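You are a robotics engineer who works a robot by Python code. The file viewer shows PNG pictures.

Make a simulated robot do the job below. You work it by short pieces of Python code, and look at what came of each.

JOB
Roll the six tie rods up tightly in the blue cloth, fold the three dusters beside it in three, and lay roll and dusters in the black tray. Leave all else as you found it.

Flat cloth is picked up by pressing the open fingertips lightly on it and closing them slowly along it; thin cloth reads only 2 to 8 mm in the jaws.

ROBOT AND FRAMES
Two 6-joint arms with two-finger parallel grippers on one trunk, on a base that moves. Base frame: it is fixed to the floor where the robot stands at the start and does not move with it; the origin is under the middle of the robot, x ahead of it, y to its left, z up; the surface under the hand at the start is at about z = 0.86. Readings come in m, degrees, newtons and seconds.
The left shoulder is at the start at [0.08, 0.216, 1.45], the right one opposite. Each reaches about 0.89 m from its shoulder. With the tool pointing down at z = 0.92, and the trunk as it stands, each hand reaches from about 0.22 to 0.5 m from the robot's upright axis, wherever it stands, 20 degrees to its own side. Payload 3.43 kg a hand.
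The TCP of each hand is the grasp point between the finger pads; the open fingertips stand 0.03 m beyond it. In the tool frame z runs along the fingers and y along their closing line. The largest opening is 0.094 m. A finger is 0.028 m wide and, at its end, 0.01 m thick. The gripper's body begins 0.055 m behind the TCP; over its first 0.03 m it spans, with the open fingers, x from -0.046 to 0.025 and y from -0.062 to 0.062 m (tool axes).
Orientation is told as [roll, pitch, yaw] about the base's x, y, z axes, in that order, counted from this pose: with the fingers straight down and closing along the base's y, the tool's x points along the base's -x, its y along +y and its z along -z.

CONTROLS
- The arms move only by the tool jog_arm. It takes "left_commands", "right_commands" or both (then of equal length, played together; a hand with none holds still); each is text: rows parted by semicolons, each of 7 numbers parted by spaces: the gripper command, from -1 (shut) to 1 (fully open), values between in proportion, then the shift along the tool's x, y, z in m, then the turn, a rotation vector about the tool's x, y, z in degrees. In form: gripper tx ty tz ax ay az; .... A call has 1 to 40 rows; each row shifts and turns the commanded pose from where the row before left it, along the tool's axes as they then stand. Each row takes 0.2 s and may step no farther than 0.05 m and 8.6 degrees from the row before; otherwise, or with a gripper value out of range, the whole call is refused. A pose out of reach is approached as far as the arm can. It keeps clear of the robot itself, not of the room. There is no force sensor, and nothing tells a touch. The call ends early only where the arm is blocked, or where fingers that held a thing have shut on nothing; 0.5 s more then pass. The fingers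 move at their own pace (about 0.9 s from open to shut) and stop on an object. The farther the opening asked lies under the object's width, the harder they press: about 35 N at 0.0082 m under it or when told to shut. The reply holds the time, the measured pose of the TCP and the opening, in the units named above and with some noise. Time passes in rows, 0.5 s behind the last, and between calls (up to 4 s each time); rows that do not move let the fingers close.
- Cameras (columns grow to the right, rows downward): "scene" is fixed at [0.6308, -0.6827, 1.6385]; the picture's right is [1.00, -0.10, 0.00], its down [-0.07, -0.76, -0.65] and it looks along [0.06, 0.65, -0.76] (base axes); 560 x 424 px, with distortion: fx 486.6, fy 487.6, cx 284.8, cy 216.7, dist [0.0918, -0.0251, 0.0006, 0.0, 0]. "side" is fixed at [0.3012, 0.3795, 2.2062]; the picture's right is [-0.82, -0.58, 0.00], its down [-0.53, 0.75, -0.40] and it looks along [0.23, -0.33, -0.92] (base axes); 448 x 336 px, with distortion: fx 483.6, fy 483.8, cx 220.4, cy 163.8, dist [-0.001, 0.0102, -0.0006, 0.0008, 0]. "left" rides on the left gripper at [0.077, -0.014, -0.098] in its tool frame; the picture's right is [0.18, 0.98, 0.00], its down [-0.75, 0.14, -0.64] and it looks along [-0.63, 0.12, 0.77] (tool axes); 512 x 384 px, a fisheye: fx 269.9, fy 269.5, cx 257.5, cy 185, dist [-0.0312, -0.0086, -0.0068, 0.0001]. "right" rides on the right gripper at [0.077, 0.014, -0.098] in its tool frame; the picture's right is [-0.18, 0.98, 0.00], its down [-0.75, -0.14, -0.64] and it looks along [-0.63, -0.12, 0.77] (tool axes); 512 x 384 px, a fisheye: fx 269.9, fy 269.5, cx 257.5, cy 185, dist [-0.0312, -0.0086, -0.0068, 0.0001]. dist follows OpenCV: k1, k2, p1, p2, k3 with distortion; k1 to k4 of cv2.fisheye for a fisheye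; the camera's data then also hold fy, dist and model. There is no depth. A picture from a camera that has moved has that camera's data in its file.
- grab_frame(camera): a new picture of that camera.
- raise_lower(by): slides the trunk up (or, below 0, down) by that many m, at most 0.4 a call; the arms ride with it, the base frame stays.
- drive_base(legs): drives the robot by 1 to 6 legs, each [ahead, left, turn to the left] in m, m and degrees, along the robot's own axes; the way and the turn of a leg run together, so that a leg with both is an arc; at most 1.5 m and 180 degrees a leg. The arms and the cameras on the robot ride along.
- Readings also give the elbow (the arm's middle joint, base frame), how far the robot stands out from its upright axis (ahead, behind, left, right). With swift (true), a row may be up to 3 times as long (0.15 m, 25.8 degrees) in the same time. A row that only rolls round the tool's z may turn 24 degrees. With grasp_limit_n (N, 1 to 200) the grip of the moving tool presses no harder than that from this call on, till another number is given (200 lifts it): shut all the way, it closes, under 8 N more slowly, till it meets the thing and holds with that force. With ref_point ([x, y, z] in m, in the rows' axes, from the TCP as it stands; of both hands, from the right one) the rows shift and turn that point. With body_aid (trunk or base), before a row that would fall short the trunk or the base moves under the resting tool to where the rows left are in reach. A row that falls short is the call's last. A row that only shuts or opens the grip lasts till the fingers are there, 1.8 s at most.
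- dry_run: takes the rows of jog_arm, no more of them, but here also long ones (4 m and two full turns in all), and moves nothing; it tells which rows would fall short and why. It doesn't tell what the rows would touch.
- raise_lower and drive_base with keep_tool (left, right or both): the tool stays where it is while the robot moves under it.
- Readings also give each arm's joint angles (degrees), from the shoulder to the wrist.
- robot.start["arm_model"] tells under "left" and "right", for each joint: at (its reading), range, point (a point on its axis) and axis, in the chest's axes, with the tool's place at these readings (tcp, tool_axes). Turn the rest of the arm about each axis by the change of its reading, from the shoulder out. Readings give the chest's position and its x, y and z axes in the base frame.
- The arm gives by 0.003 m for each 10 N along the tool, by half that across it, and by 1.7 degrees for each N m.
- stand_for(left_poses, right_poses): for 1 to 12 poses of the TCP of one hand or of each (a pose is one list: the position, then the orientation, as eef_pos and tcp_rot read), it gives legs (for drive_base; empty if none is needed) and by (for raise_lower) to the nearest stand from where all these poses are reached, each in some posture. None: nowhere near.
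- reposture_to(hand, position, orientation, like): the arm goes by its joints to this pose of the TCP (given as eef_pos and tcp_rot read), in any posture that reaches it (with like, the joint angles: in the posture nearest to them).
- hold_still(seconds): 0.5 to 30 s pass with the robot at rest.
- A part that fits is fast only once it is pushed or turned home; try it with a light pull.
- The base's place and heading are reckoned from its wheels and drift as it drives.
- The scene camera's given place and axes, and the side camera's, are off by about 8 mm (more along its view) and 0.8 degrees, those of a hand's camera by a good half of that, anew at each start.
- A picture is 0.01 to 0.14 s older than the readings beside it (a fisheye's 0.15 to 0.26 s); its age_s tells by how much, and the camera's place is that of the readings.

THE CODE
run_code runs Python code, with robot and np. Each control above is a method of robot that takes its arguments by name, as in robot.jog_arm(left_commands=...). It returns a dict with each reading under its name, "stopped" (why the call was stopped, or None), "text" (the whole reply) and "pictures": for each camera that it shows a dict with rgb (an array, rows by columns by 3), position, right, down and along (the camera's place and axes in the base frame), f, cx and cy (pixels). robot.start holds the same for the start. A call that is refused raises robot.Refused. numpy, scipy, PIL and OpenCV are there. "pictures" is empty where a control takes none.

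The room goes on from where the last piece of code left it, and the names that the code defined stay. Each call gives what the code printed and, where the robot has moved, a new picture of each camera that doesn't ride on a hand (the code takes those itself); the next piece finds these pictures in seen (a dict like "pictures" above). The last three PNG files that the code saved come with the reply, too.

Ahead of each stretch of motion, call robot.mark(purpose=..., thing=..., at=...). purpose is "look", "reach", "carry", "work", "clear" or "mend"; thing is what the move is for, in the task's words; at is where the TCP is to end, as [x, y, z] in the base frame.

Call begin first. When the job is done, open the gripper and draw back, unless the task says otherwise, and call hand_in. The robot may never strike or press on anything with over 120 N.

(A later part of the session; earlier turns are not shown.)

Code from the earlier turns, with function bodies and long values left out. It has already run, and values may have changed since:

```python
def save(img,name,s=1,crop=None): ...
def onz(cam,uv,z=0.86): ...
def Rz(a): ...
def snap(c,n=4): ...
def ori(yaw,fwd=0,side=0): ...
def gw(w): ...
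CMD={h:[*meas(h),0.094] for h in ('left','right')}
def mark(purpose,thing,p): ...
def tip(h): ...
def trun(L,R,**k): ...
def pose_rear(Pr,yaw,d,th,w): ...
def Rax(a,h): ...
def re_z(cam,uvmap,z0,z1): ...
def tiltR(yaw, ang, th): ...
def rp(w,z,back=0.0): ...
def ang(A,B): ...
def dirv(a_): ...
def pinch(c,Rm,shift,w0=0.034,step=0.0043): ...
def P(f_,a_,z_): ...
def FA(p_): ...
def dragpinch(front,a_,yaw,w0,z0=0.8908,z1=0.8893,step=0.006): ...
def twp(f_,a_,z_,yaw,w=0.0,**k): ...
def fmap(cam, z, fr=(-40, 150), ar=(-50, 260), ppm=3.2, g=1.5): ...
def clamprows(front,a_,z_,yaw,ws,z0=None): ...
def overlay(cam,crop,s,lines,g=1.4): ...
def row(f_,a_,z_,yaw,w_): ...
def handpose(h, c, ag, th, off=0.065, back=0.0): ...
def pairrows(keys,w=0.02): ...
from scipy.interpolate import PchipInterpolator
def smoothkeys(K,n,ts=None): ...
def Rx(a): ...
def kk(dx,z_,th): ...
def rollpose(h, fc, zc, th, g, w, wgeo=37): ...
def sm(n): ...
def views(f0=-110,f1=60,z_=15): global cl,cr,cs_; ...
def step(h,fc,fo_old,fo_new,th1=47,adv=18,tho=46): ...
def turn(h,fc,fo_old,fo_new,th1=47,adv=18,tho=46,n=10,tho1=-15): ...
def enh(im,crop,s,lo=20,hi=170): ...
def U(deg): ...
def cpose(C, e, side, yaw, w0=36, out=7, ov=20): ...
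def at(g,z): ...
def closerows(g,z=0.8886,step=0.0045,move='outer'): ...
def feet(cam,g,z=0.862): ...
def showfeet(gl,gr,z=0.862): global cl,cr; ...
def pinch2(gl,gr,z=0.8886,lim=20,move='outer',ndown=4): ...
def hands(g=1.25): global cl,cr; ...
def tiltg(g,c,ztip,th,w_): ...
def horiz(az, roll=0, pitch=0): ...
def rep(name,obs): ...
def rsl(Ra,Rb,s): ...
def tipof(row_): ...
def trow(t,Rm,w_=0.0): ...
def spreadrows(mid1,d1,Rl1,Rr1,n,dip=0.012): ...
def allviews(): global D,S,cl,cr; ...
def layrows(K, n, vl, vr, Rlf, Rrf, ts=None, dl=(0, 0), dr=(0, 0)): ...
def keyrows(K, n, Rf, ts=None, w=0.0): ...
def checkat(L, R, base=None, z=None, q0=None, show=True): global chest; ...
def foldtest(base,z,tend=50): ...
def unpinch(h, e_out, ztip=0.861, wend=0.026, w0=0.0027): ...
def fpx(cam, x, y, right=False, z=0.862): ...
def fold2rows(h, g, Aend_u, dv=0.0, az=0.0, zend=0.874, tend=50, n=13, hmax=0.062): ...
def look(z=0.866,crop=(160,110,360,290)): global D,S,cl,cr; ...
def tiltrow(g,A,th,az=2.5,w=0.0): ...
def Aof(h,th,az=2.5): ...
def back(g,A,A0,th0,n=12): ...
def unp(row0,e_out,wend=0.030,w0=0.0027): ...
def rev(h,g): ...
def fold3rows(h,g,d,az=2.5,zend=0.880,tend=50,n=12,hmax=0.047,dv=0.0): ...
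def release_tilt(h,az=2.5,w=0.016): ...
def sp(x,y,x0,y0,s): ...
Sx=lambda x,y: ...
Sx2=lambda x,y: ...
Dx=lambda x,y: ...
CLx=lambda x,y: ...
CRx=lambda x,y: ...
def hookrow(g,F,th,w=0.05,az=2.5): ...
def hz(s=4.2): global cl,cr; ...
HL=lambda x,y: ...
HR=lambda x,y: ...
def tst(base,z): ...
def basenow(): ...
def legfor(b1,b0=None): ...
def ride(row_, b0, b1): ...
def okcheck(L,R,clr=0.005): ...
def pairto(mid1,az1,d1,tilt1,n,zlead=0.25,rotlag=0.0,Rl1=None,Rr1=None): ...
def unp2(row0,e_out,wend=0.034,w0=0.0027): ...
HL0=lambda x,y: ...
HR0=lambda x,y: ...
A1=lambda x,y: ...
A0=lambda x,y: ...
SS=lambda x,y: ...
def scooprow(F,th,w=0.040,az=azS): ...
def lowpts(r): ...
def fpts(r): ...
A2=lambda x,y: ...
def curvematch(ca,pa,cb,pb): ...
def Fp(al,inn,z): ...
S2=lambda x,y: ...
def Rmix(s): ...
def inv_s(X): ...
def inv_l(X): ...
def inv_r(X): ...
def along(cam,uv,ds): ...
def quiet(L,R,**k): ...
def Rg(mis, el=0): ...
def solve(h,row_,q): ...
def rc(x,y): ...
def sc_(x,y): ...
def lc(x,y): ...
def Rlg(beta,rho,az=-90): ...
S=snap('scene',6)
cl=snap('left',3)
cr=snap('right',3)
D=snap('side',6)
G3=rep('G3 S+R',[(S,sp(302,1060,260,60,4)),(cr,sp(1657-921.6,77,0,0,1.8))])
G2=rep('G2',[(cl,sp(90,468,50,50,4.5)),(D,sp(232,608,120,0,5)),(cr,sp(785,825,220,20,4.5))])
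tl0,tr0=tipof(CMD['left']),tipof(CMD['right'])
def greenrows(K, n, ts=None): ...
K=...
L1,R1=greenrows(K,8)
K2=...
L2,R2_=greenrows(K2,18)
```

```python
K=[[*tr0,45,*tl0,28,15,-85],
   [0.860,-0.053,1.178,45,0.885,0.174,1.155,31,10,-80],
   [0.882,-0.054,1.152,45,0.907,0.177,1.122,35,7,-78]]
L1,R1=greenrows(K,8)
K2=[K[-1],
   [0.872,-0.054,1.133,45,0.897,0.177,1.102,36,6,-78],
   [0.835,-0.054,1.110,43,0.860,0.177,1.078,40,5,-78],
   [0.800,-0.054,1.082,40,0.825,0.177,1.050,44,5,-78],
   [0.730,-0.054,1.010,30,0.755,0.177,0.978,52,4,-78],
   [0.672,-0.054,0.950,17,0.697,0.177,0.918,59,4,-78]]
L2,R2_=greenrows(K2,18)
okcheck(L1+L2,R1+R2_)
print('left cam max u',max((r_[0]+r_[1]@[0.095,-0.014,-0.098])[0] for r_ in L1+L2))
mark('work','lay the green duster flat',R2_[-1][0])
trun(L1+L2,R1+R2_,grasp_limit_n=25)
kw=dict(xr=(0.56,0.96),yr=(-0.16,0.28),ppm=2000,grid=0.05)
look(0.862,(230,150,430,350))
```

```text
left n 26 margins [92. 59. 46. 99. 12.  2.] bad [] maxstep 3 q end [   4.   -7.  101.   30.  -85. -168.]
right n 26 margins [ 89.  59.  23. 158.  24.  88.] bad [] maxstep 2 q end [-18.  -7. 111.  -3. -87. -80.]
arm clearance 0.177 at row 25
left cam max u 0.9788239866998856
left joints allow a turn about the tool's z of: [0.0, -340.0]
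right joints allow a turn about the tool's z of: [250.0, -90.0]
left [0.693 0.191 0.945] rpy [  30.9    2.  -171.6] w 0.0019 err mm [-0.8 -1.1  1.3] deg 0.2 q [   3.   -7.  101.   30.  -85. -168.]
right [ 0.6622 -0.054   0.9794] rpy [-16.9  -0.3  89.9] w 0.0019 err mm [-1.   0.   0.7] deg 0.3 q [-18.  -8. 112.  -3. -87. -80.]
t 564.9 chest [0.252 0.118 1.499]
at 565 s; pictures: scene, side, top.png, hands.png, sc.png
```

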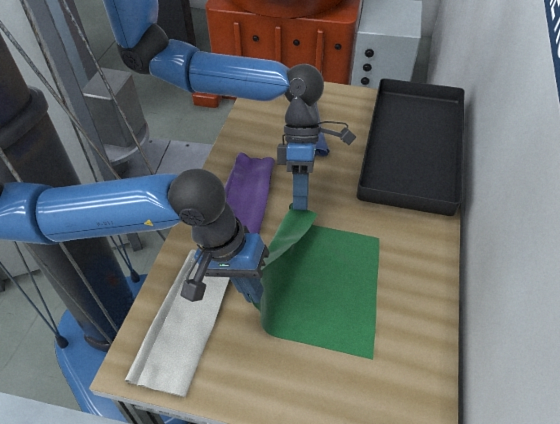

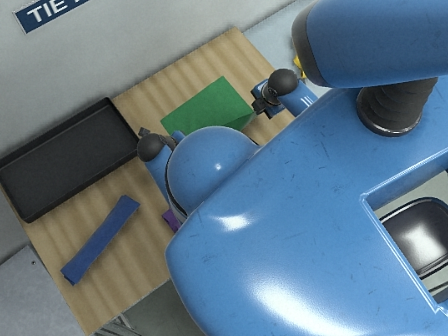

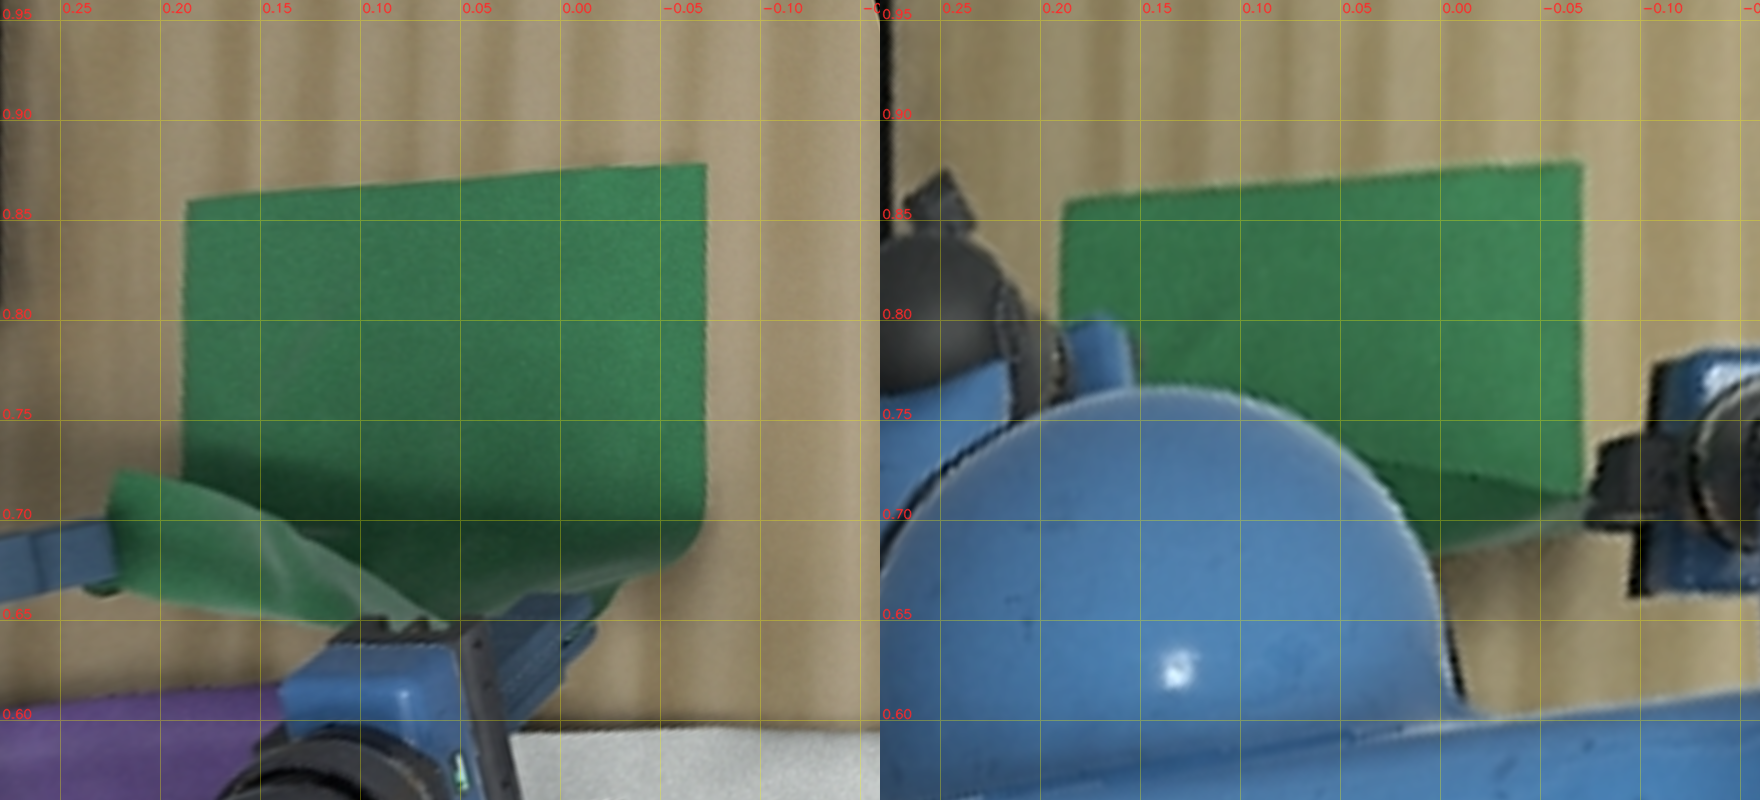

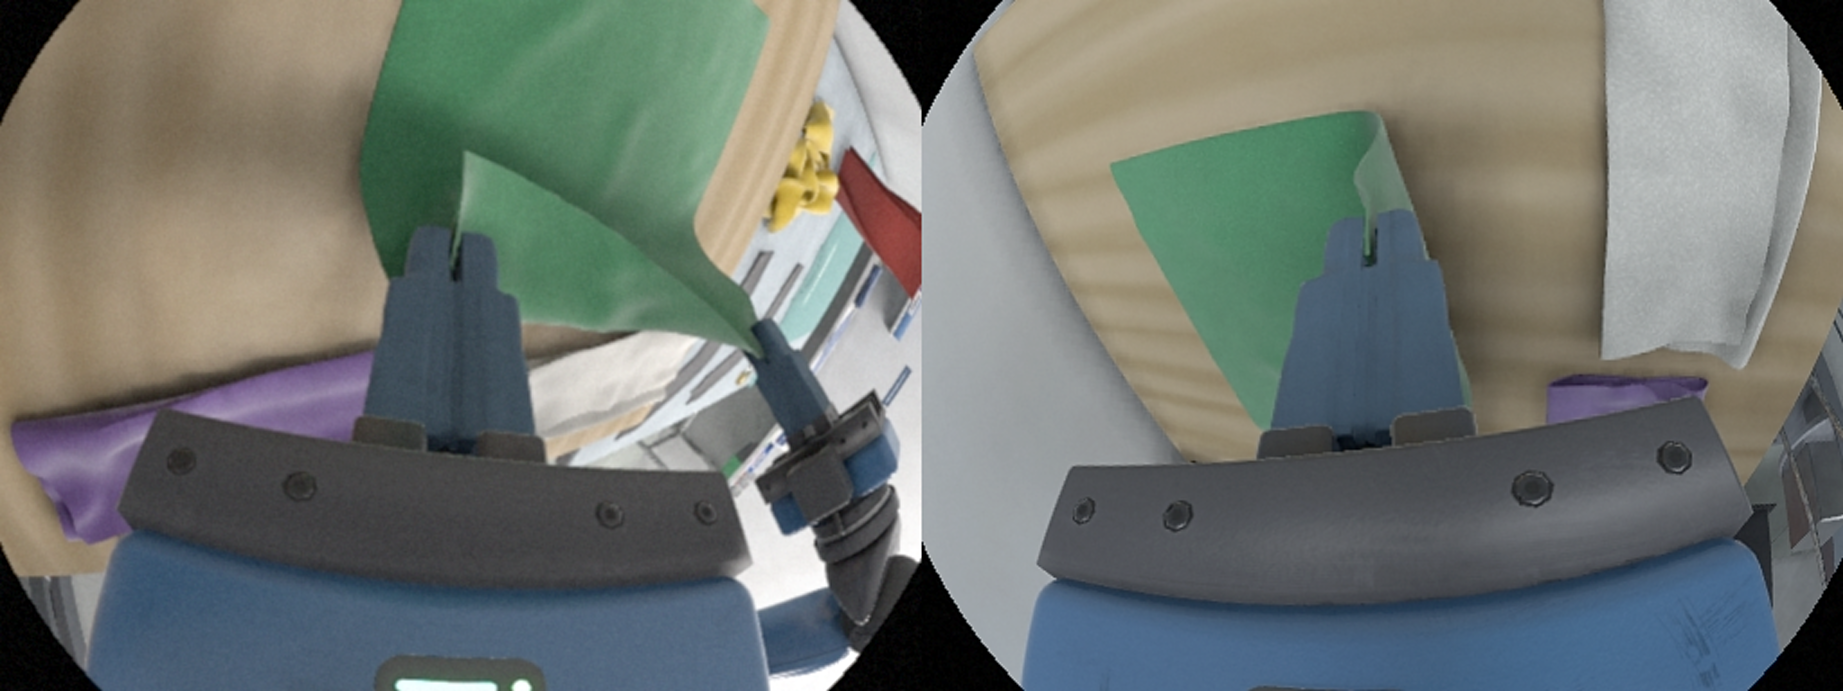

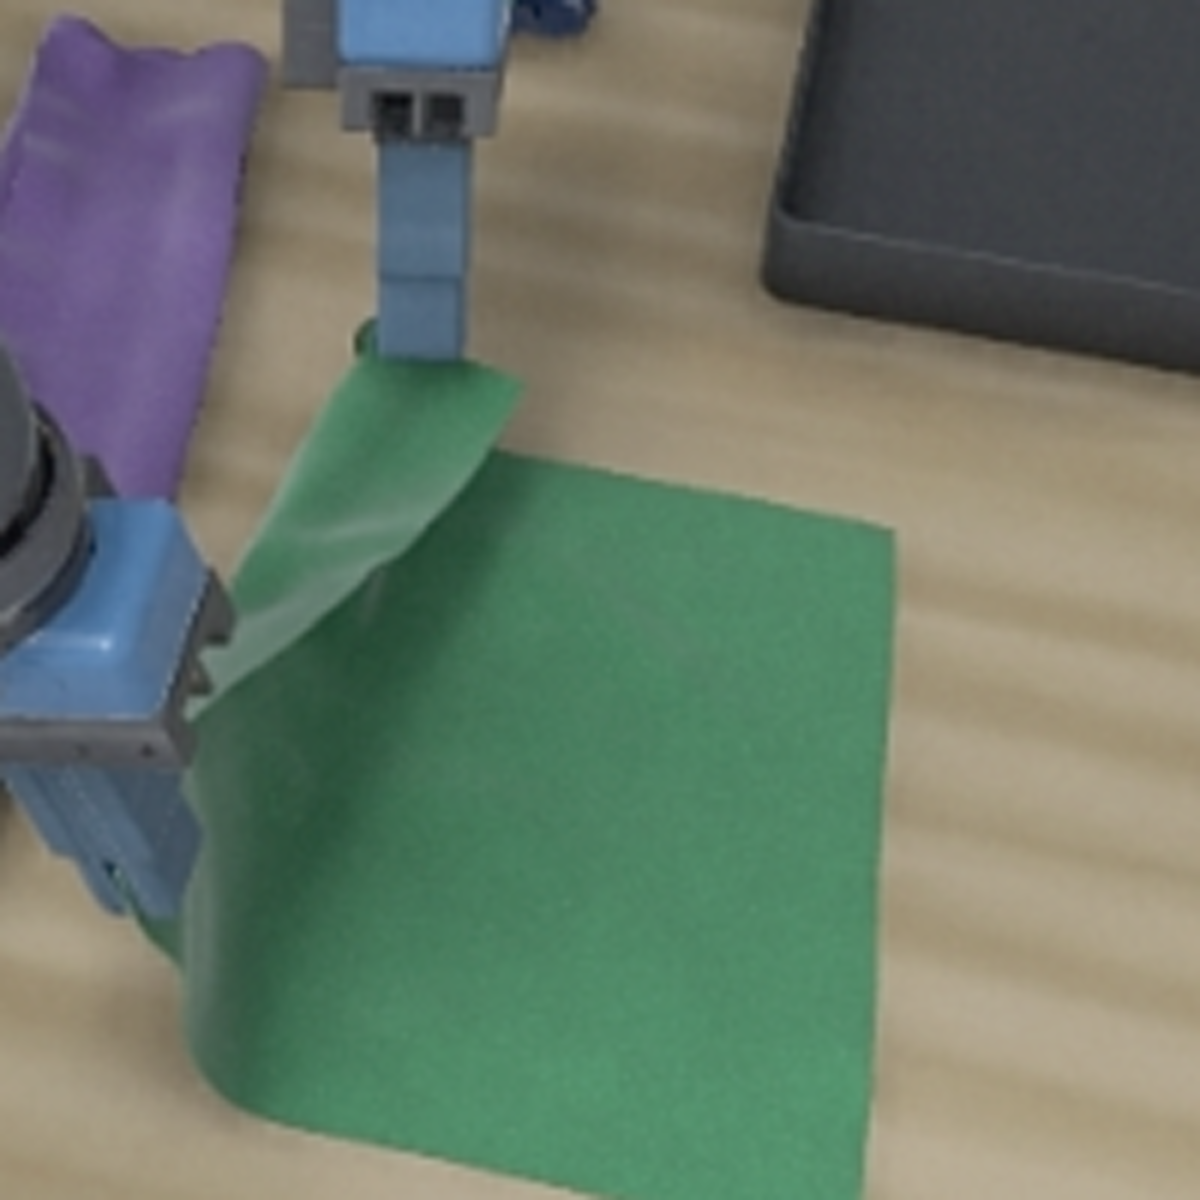

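```python
print('G3 right cam',onz(cr,sp(1112-921.6,163,0,0,1.8),0.862).round(4),'left cam',onz(cl,sp(768,12,0,0,1.8),0.862).round(4))
print('right edge',onz(cr,sp(1300-921.6,120,0,0,1.8),0.862).round(4),'far edge',onz(cr,sp(1262-921.6,428,0,0,1.8),0.862).round(4))
print('left edge',onz(cl,sp(398,10,0,0,1.8),0.862).round(4),onz(cl,sp(372,100,0,0,1.8),0.862).round(4))
print('S',onz(S,sp(895,528,230,150,6),0.862).round(4))
```

```text
G3 right cam [ 0.8751 -0.0752  0.862 ] left cam [ 0.8797 -0.0609  0.862 ]
right edge [ 0.7351 -0.0738  0.862 ] far edge [0.8563 0.1769 0.862 ]
left edge [0.7687 0.1887 0.862 ] [0.7334 0.1887 0.862 ]
S [0.8598 0.1874 0.862 ]
at 565 s; pictures: none, as the robot has not moved
```

```python
K3=[K2[-1],
   [0.698,-0.055,0.937,10,0.702,0.177,0.908,60,3,-78],
   [0.727,-0.057,0.915,2,0.710,0.177,0.897,60,2,-78],
   [0.747,-0.058,0.890,-6,0.718,0.177,0.885,61,1,-79],
   [0.758,-0.059,0.868,-12,0.723,0.177,0.873,62,0,-80]]
L,R=greenrows(K3,11)
okcheck(L,R)
mark('work','first fold of the green duster',R[-1][0])
trun(L,R,grasp_limit_n=25)
look(0.866,(230,170,410,370))
```

```text
left n 11 margins [104.  59.  47. 135.  30.   4.] bad [] maxstep 2 q end [   2.   -1.   88.   27.  -80. -168.]
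right n 11 margins [ 90.  61.  38. 162.  20.  87.] bad [] maxstep 7 q end [-13.  28.  50.   1. -90. -85.]
arm clearance 0.175 at row 2
left joints allow a turn about the tool's z of: [0.0, -340.0]
right joints allow a turn about the tool's z of: [250.0, -80.0]
left [0.7198 0.1906 0.9005] rpy [  28.1    0.2 -169.8] w 0.0019 err mm [-0.7 -0.2  1. ] deg 0.3 q [   2.   -2.   88.   27.  -80. -167.]
right [ 0.7633 -0.0588  0.8977] rpy [12.1 -0.3 89.9] w 0.0019 err mm [-0.9  0.2  0.4] deg 0.3 q [-13.  28.  51.   1. -91. -85.]
t 567.6 chest [0.252 0.118 1.499]
at 568 s; pictures: scene, side, top.png, hands.png, sc.png
```

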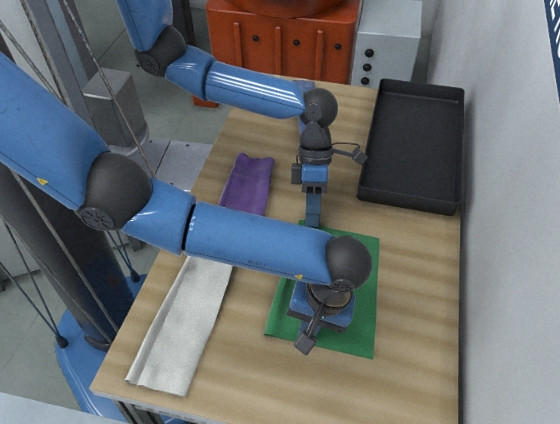

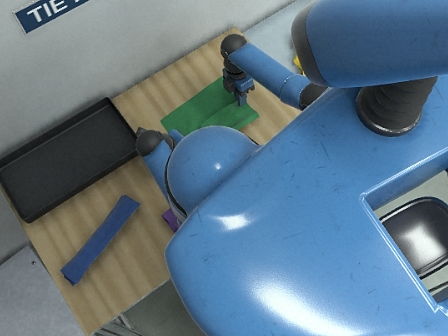

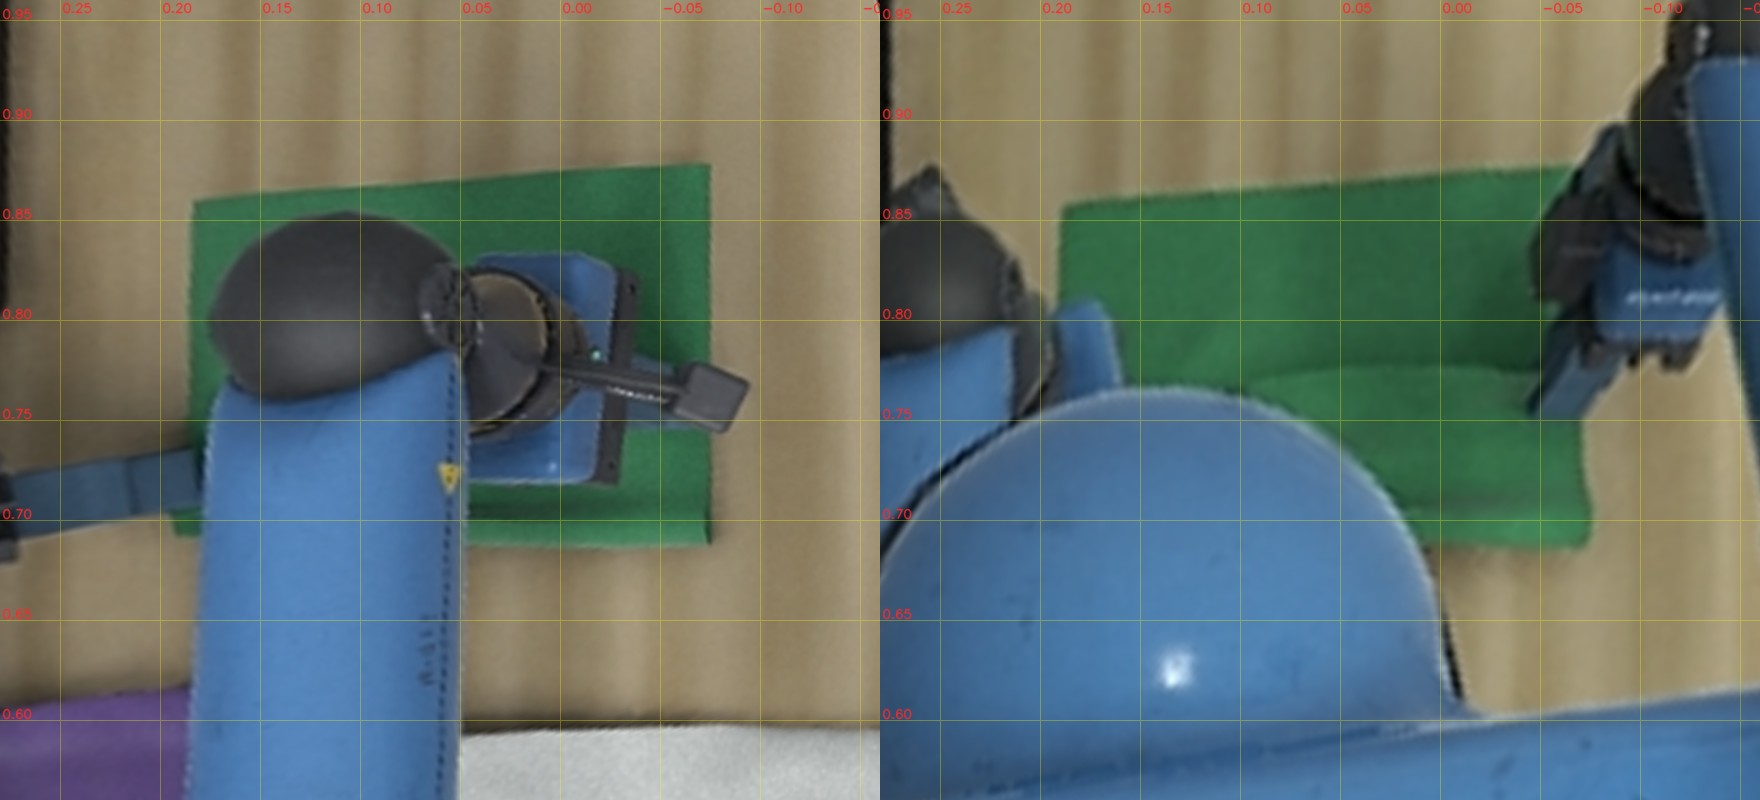

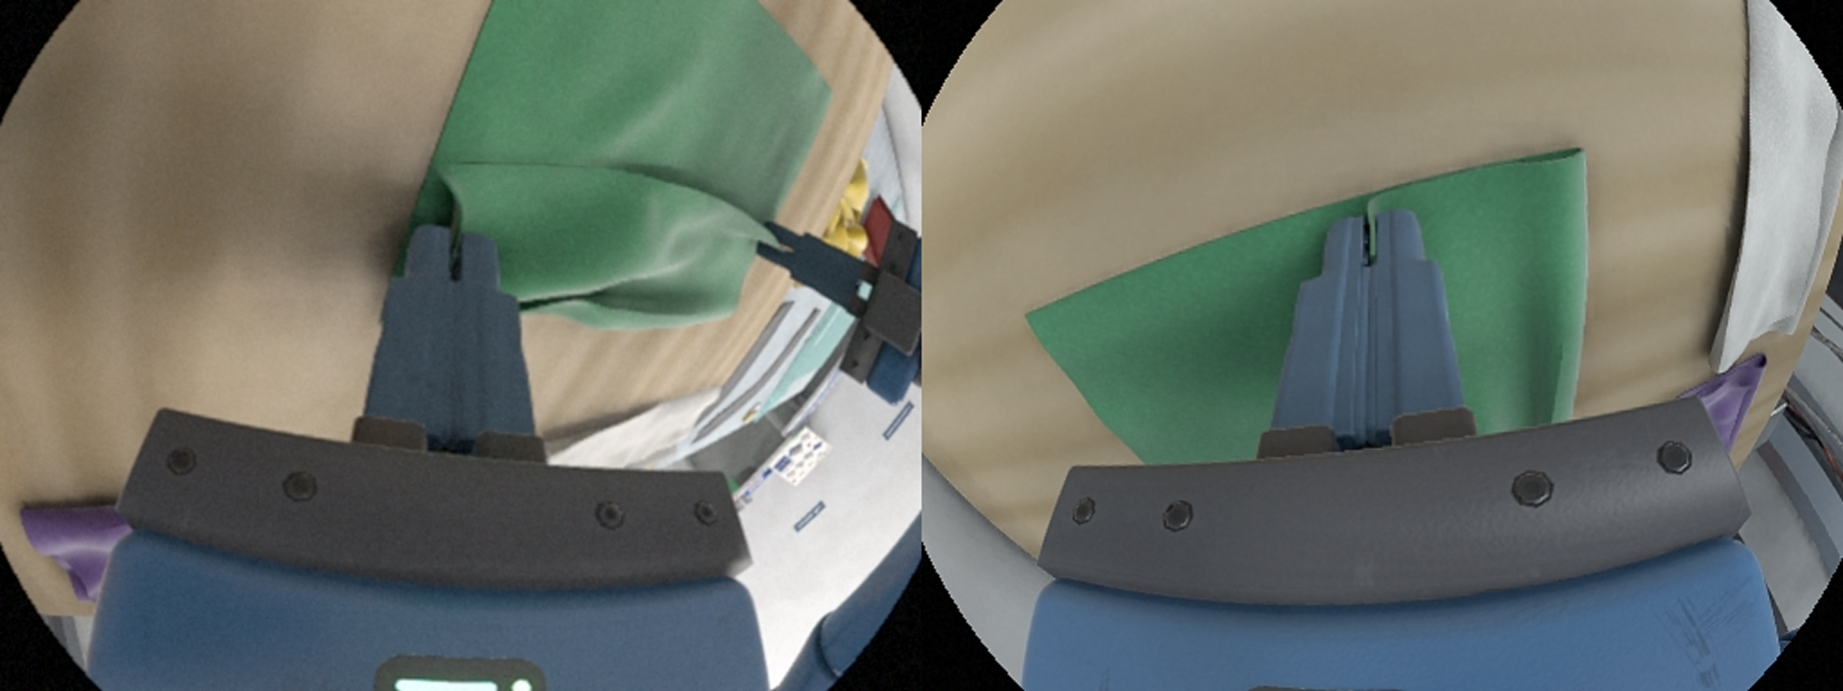

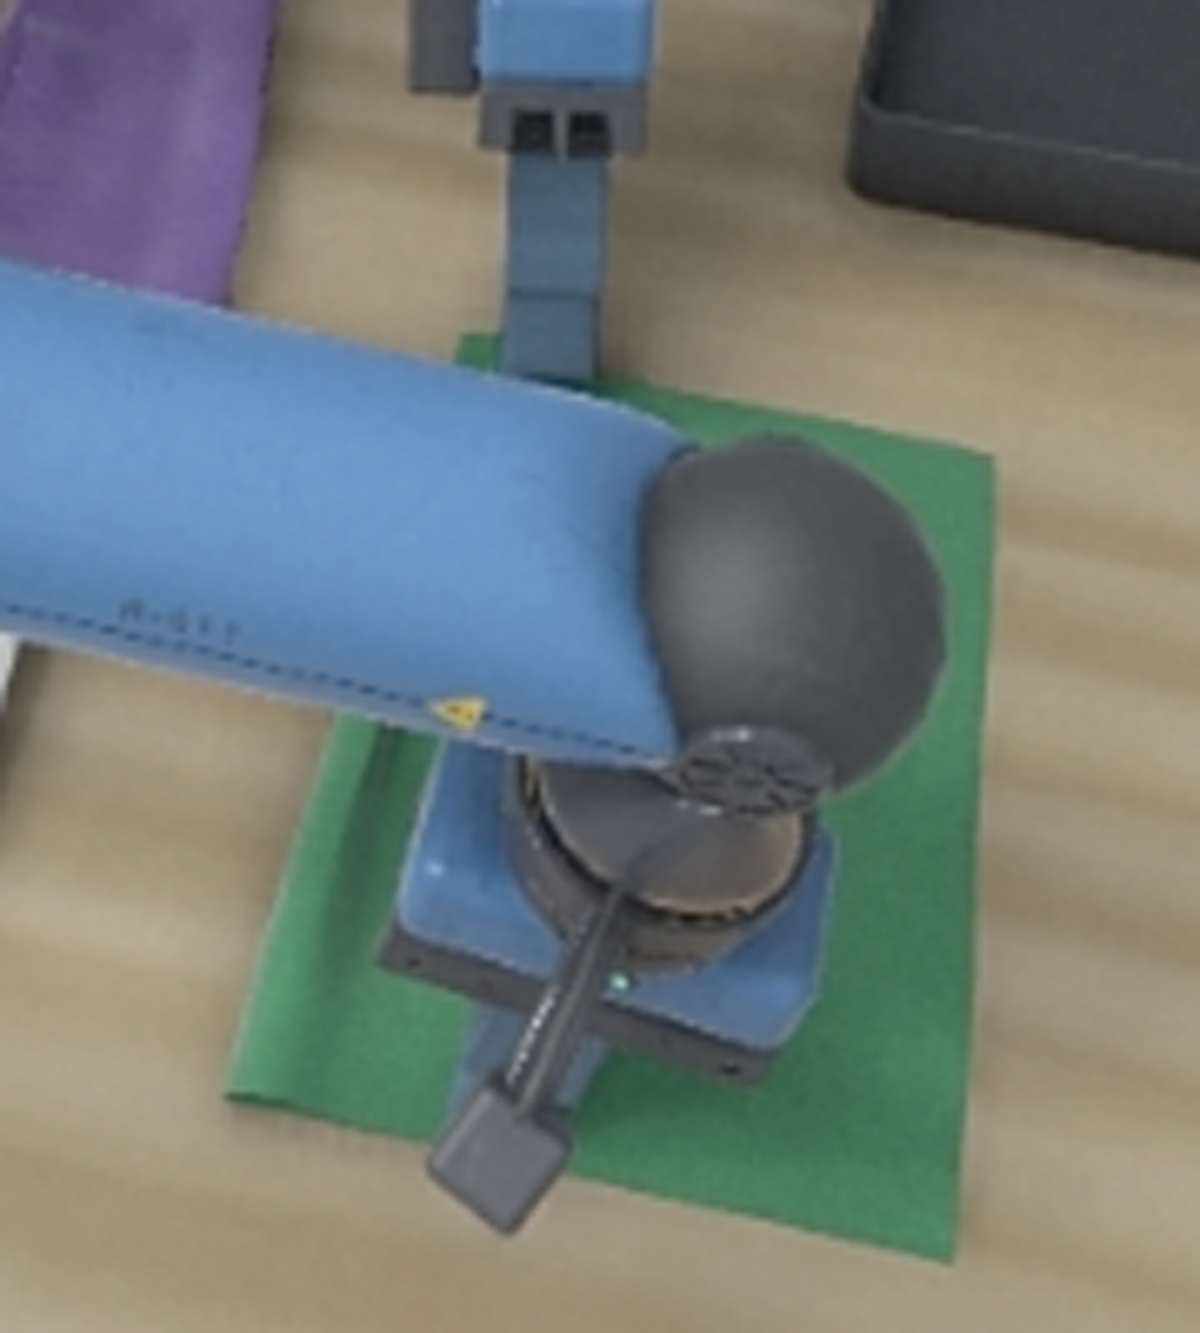

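```python
S=snap('scene',8); cl=snap('left',6)
save(enh(cl['rgb'],(180,60,470,220),5.5,10,170),'b.png')
save(enh(S['rgb'],(280,195,345,245),16,20,190),'a.png')
print(onz(cl,sp(380,322,0,0,1.8),0.864).round(4),onz(cl,sp(620,330,0,0,1.8),0.866).round(4),onz(cl,sp(735,317,0,0,1.8),0.866).round(4))
```

```text
[0.6919 0.1888 0.864 ] [0.6821 0.0507 0.866 ] [ 0.6866 -0.1017  0.866 ]
at 568 s; pictures: b.png, a.png
```

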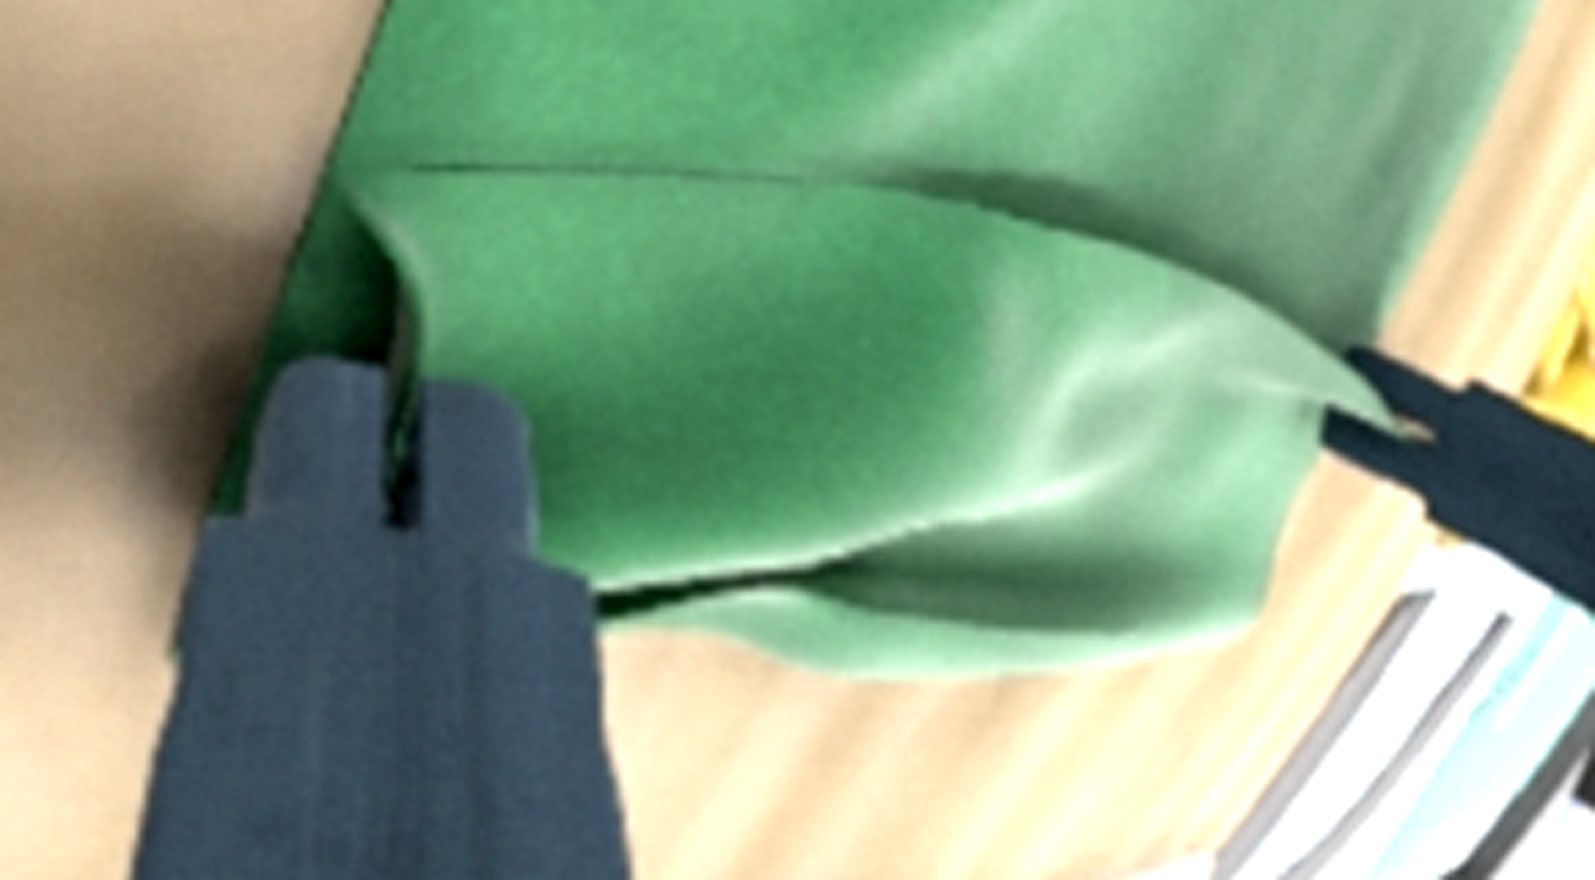

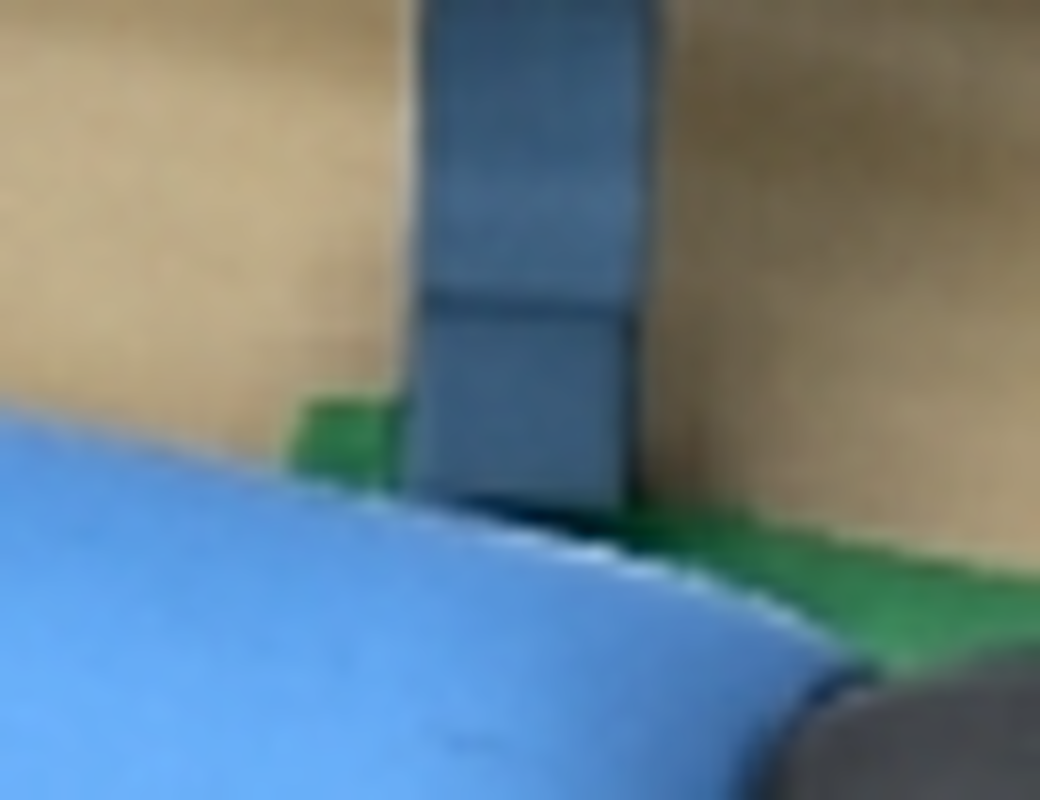

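```python
K4=[K3[-1],
   [0.742,-0.058,0.897,-4,0.712,0.177,0.905,61,1,-79],
   [0.718,-0.056,0.922,4,0.695,0.177,0.931,60,3,-78],
   [0.690,-0.055,0.938,12,0.672,0.177,0.932,60,4,-78],
   [0.670,-0.055,0.939,17,0.656,0.177,0.919,61,4,-78],
   [0.663,-0.055,0.931,18,0.654,0.177,0.903,62,3,-78]]
L,R=greenrows(K4,12,ts=[0,0.22,0.44,0.64,0.84,1])
okcheck(L,R)
mark('mend','pleat in the green duster',L[-1][0])
trun(L,R,grasp_limit_n=25)
look(0.862,(230,170,410,370))
```

```text
left n 12 margins [104.  53.  39. 135.  28.   5.] bad [] maxstep 4 q end [   1.  -13.  105.   27.  -83. -165.]
right n 12 margins [ 89.  56.  37. 161.  20.  88.] bad [] maxstep 8 q end [-18. -10. 110.  -3. -82. -80.]
arm clearance 0.170 at row 11
left joints allow a turn about the tool's z of: [0.0, -330.0]
right joints allow a turn about the tool's z of: [250.0, -90.0]
left [0.6496 0.19   0.9301] rpy [  28.1    1.7 -170.8] w 0.0019 err mm [-1.5 -0.8  0.6] deg 0.4 q [   0.  -13.  105.   27.  -82. -165.]
right [ 0.6526 -0.0552  0.9593] rpy [-17.8  -0.2  89.9] w 0.0019 err mm [-1.1 -0.2 -0.2] deg 0.3 q [-18. -10. 110.  -3. -82. -80.]
t 570.5 chest [0.252 0.118 1.499]
at 571 s; pictures: scene, side, top.png, hands.png, sc.png
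```

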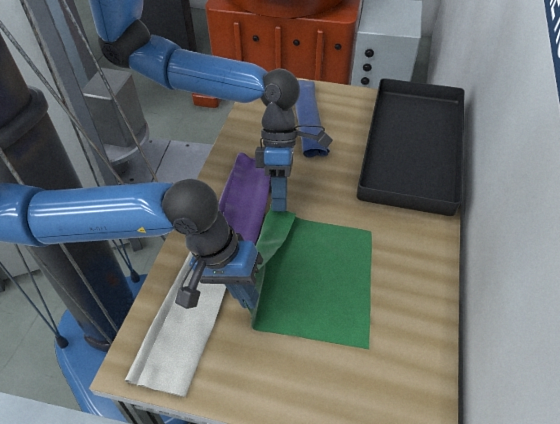

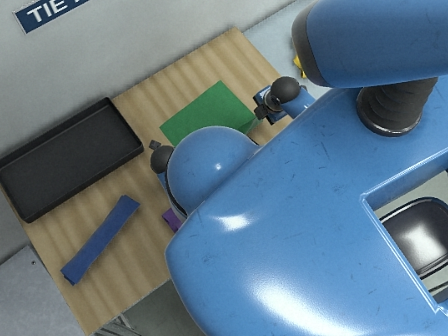

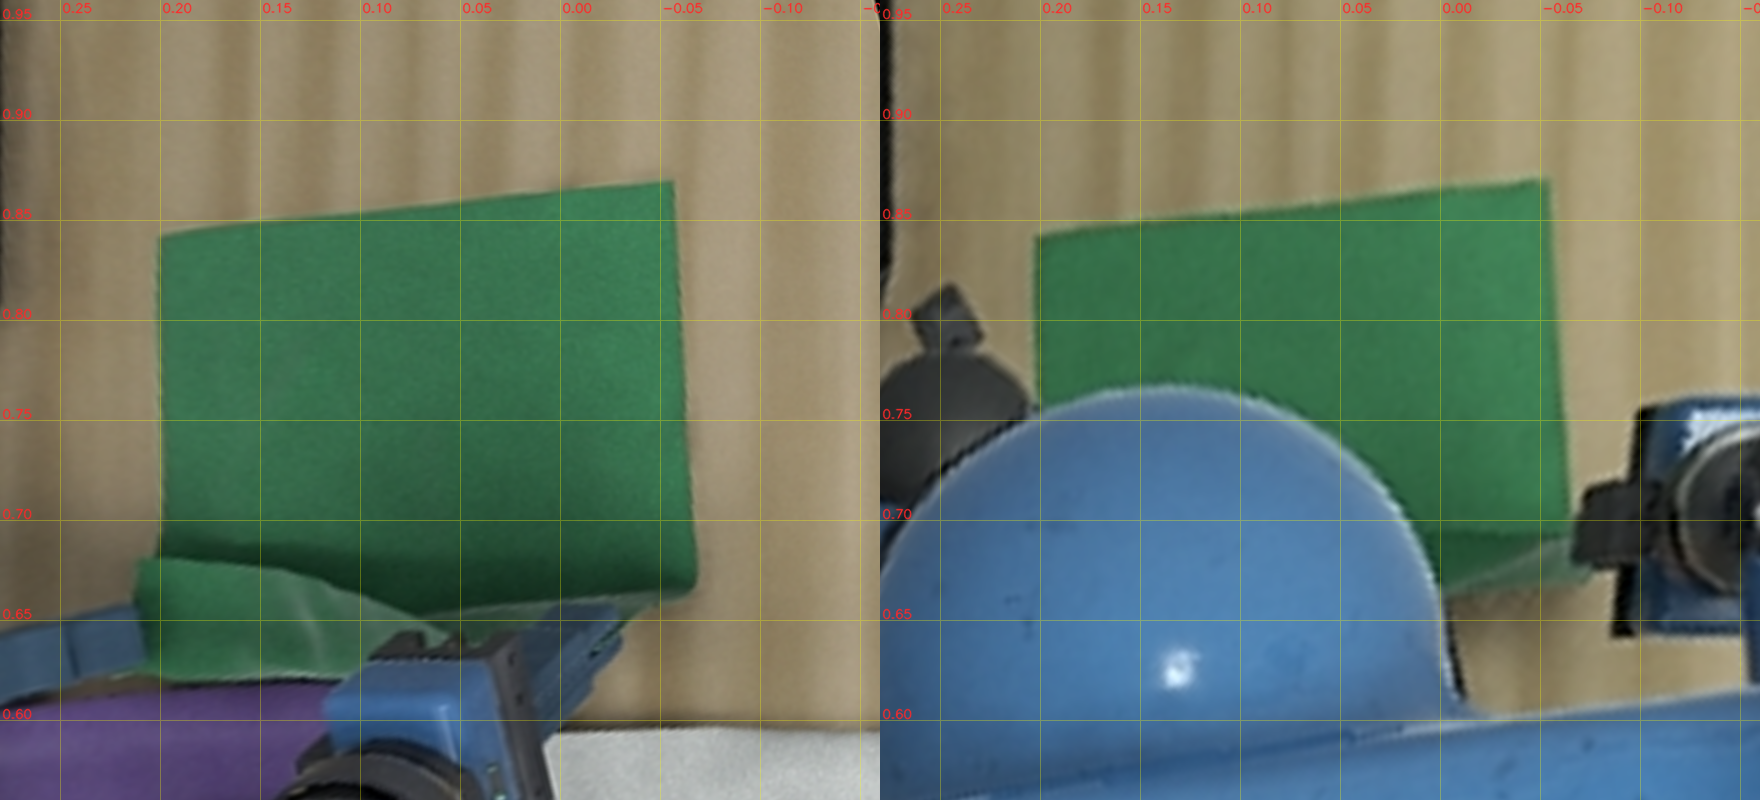

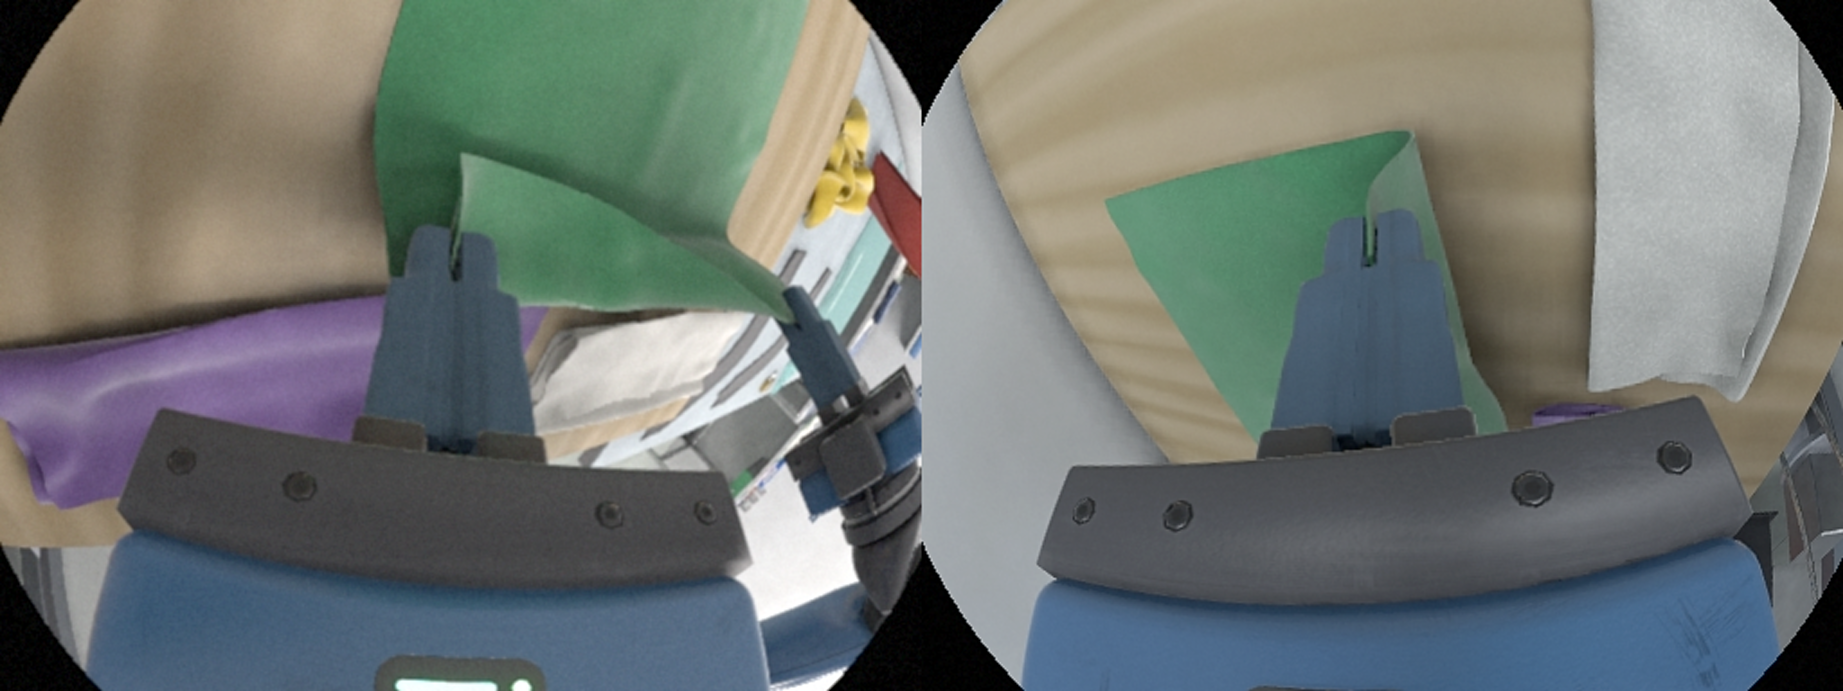

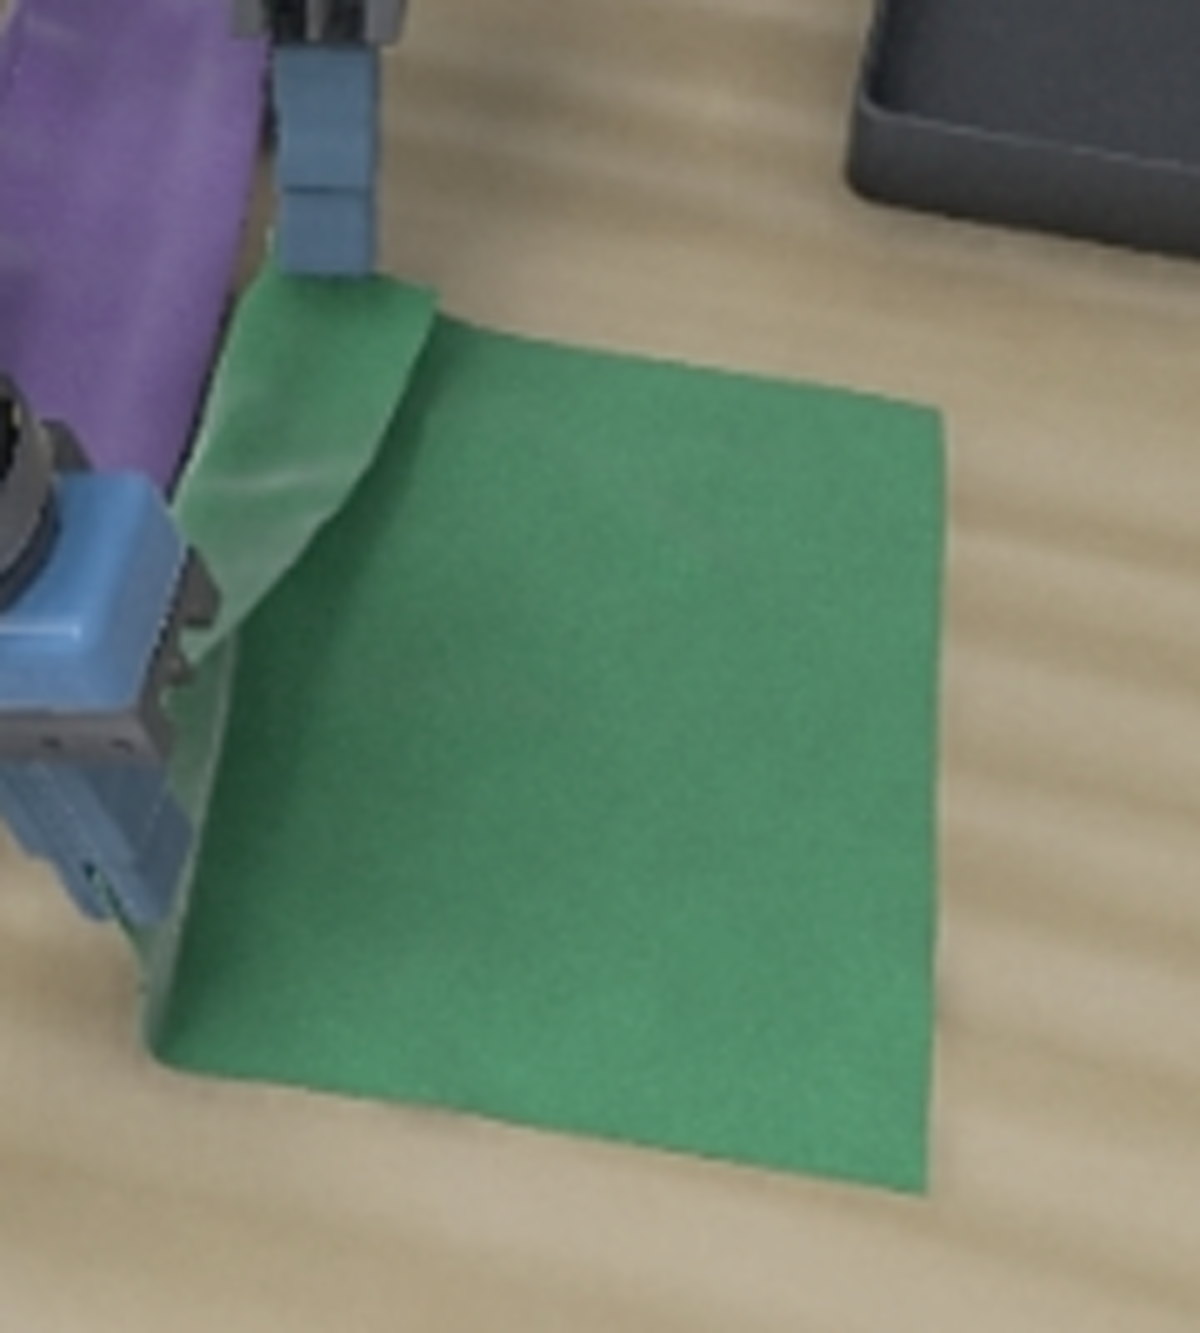

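```python
print('G3',onz(cr,sp(1106-921.6,200,0,0,1.8),0.862).round(4),'crease',onz(cr,sp(1400-921.6,131,0,0,1.8),0.862).round(4))
K5=[K4[-1],
   [0.668,-0.054,0.928,16,0.655,0.179,0.884,62,1,-78],
   [0.692,-0.053,0.928,10,0.668,0.181,0.887,62,1,-78],
   [0.718,-0.052,0.912,2,0.685,0.183,0.886,62,0,-79],
   [0.738,-0.051,0.890,-6,0.698,0.185,0.880,62,0,-80],
   [0.749,-0.050,0.868,-12,0.7055,0.186,0.873,62,0,-80]]
L,R=greenrows(K5,13,ts=[0,0.2,0.42,0.64,0.84,1])
R=[trow(tipof(r_),Rz(5*s_)@r_[1]) for r_,s_ in zip(R,sm(13))]
okcheck(L,R)
mark('work','first fold of the green duster',R[-1][0])
trun(L,R,grasp_limit_n=25)
look(0.866,(230,170,410,370))
```

```text
G3 [ 0.8666 -0.0584  0.862 ] crease [ 0.6739 -0.0697  0.862 ]
left n 13 margins [103.  53.  44. 137.  33.   3.] bad [] maxstep 2 q end [   4.   -4.   91.   27.  -80. -169.]
right n 13 margins [ 89.  57.  38. 161.  20.  84.] bad [] maxstep 7 q end [-15.  27.  53.   0. -91. -88.]
arm clearance 0.172 at row 0
left joints allow a turn about the tool's z of: [0.0, -340.0]
right joints allow a turn about the tool's z of: [260.0, -80.0]
left [0.7016 0.1986 0.9004] rpy [  28.2    0.1 -170. ] w 0.0019 err mm [-1.4 -1.2  0.9] deg 0.2 q [   3.   -4.   91.   28.  -80. -168.]
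right [ 0.7538 -0.0491  0.8977] rpy [11.8 -0.1 95.1] w 0.0019 err mm [-1.4  0.3  0.4] deg 0.2 q [-15.  26.  54.   0. -92. -88.]
t 573.8 chest [0.252 0.118 1.499]
at 574 s; pictures: scene, side, top.png, hands.png, sc.png
```

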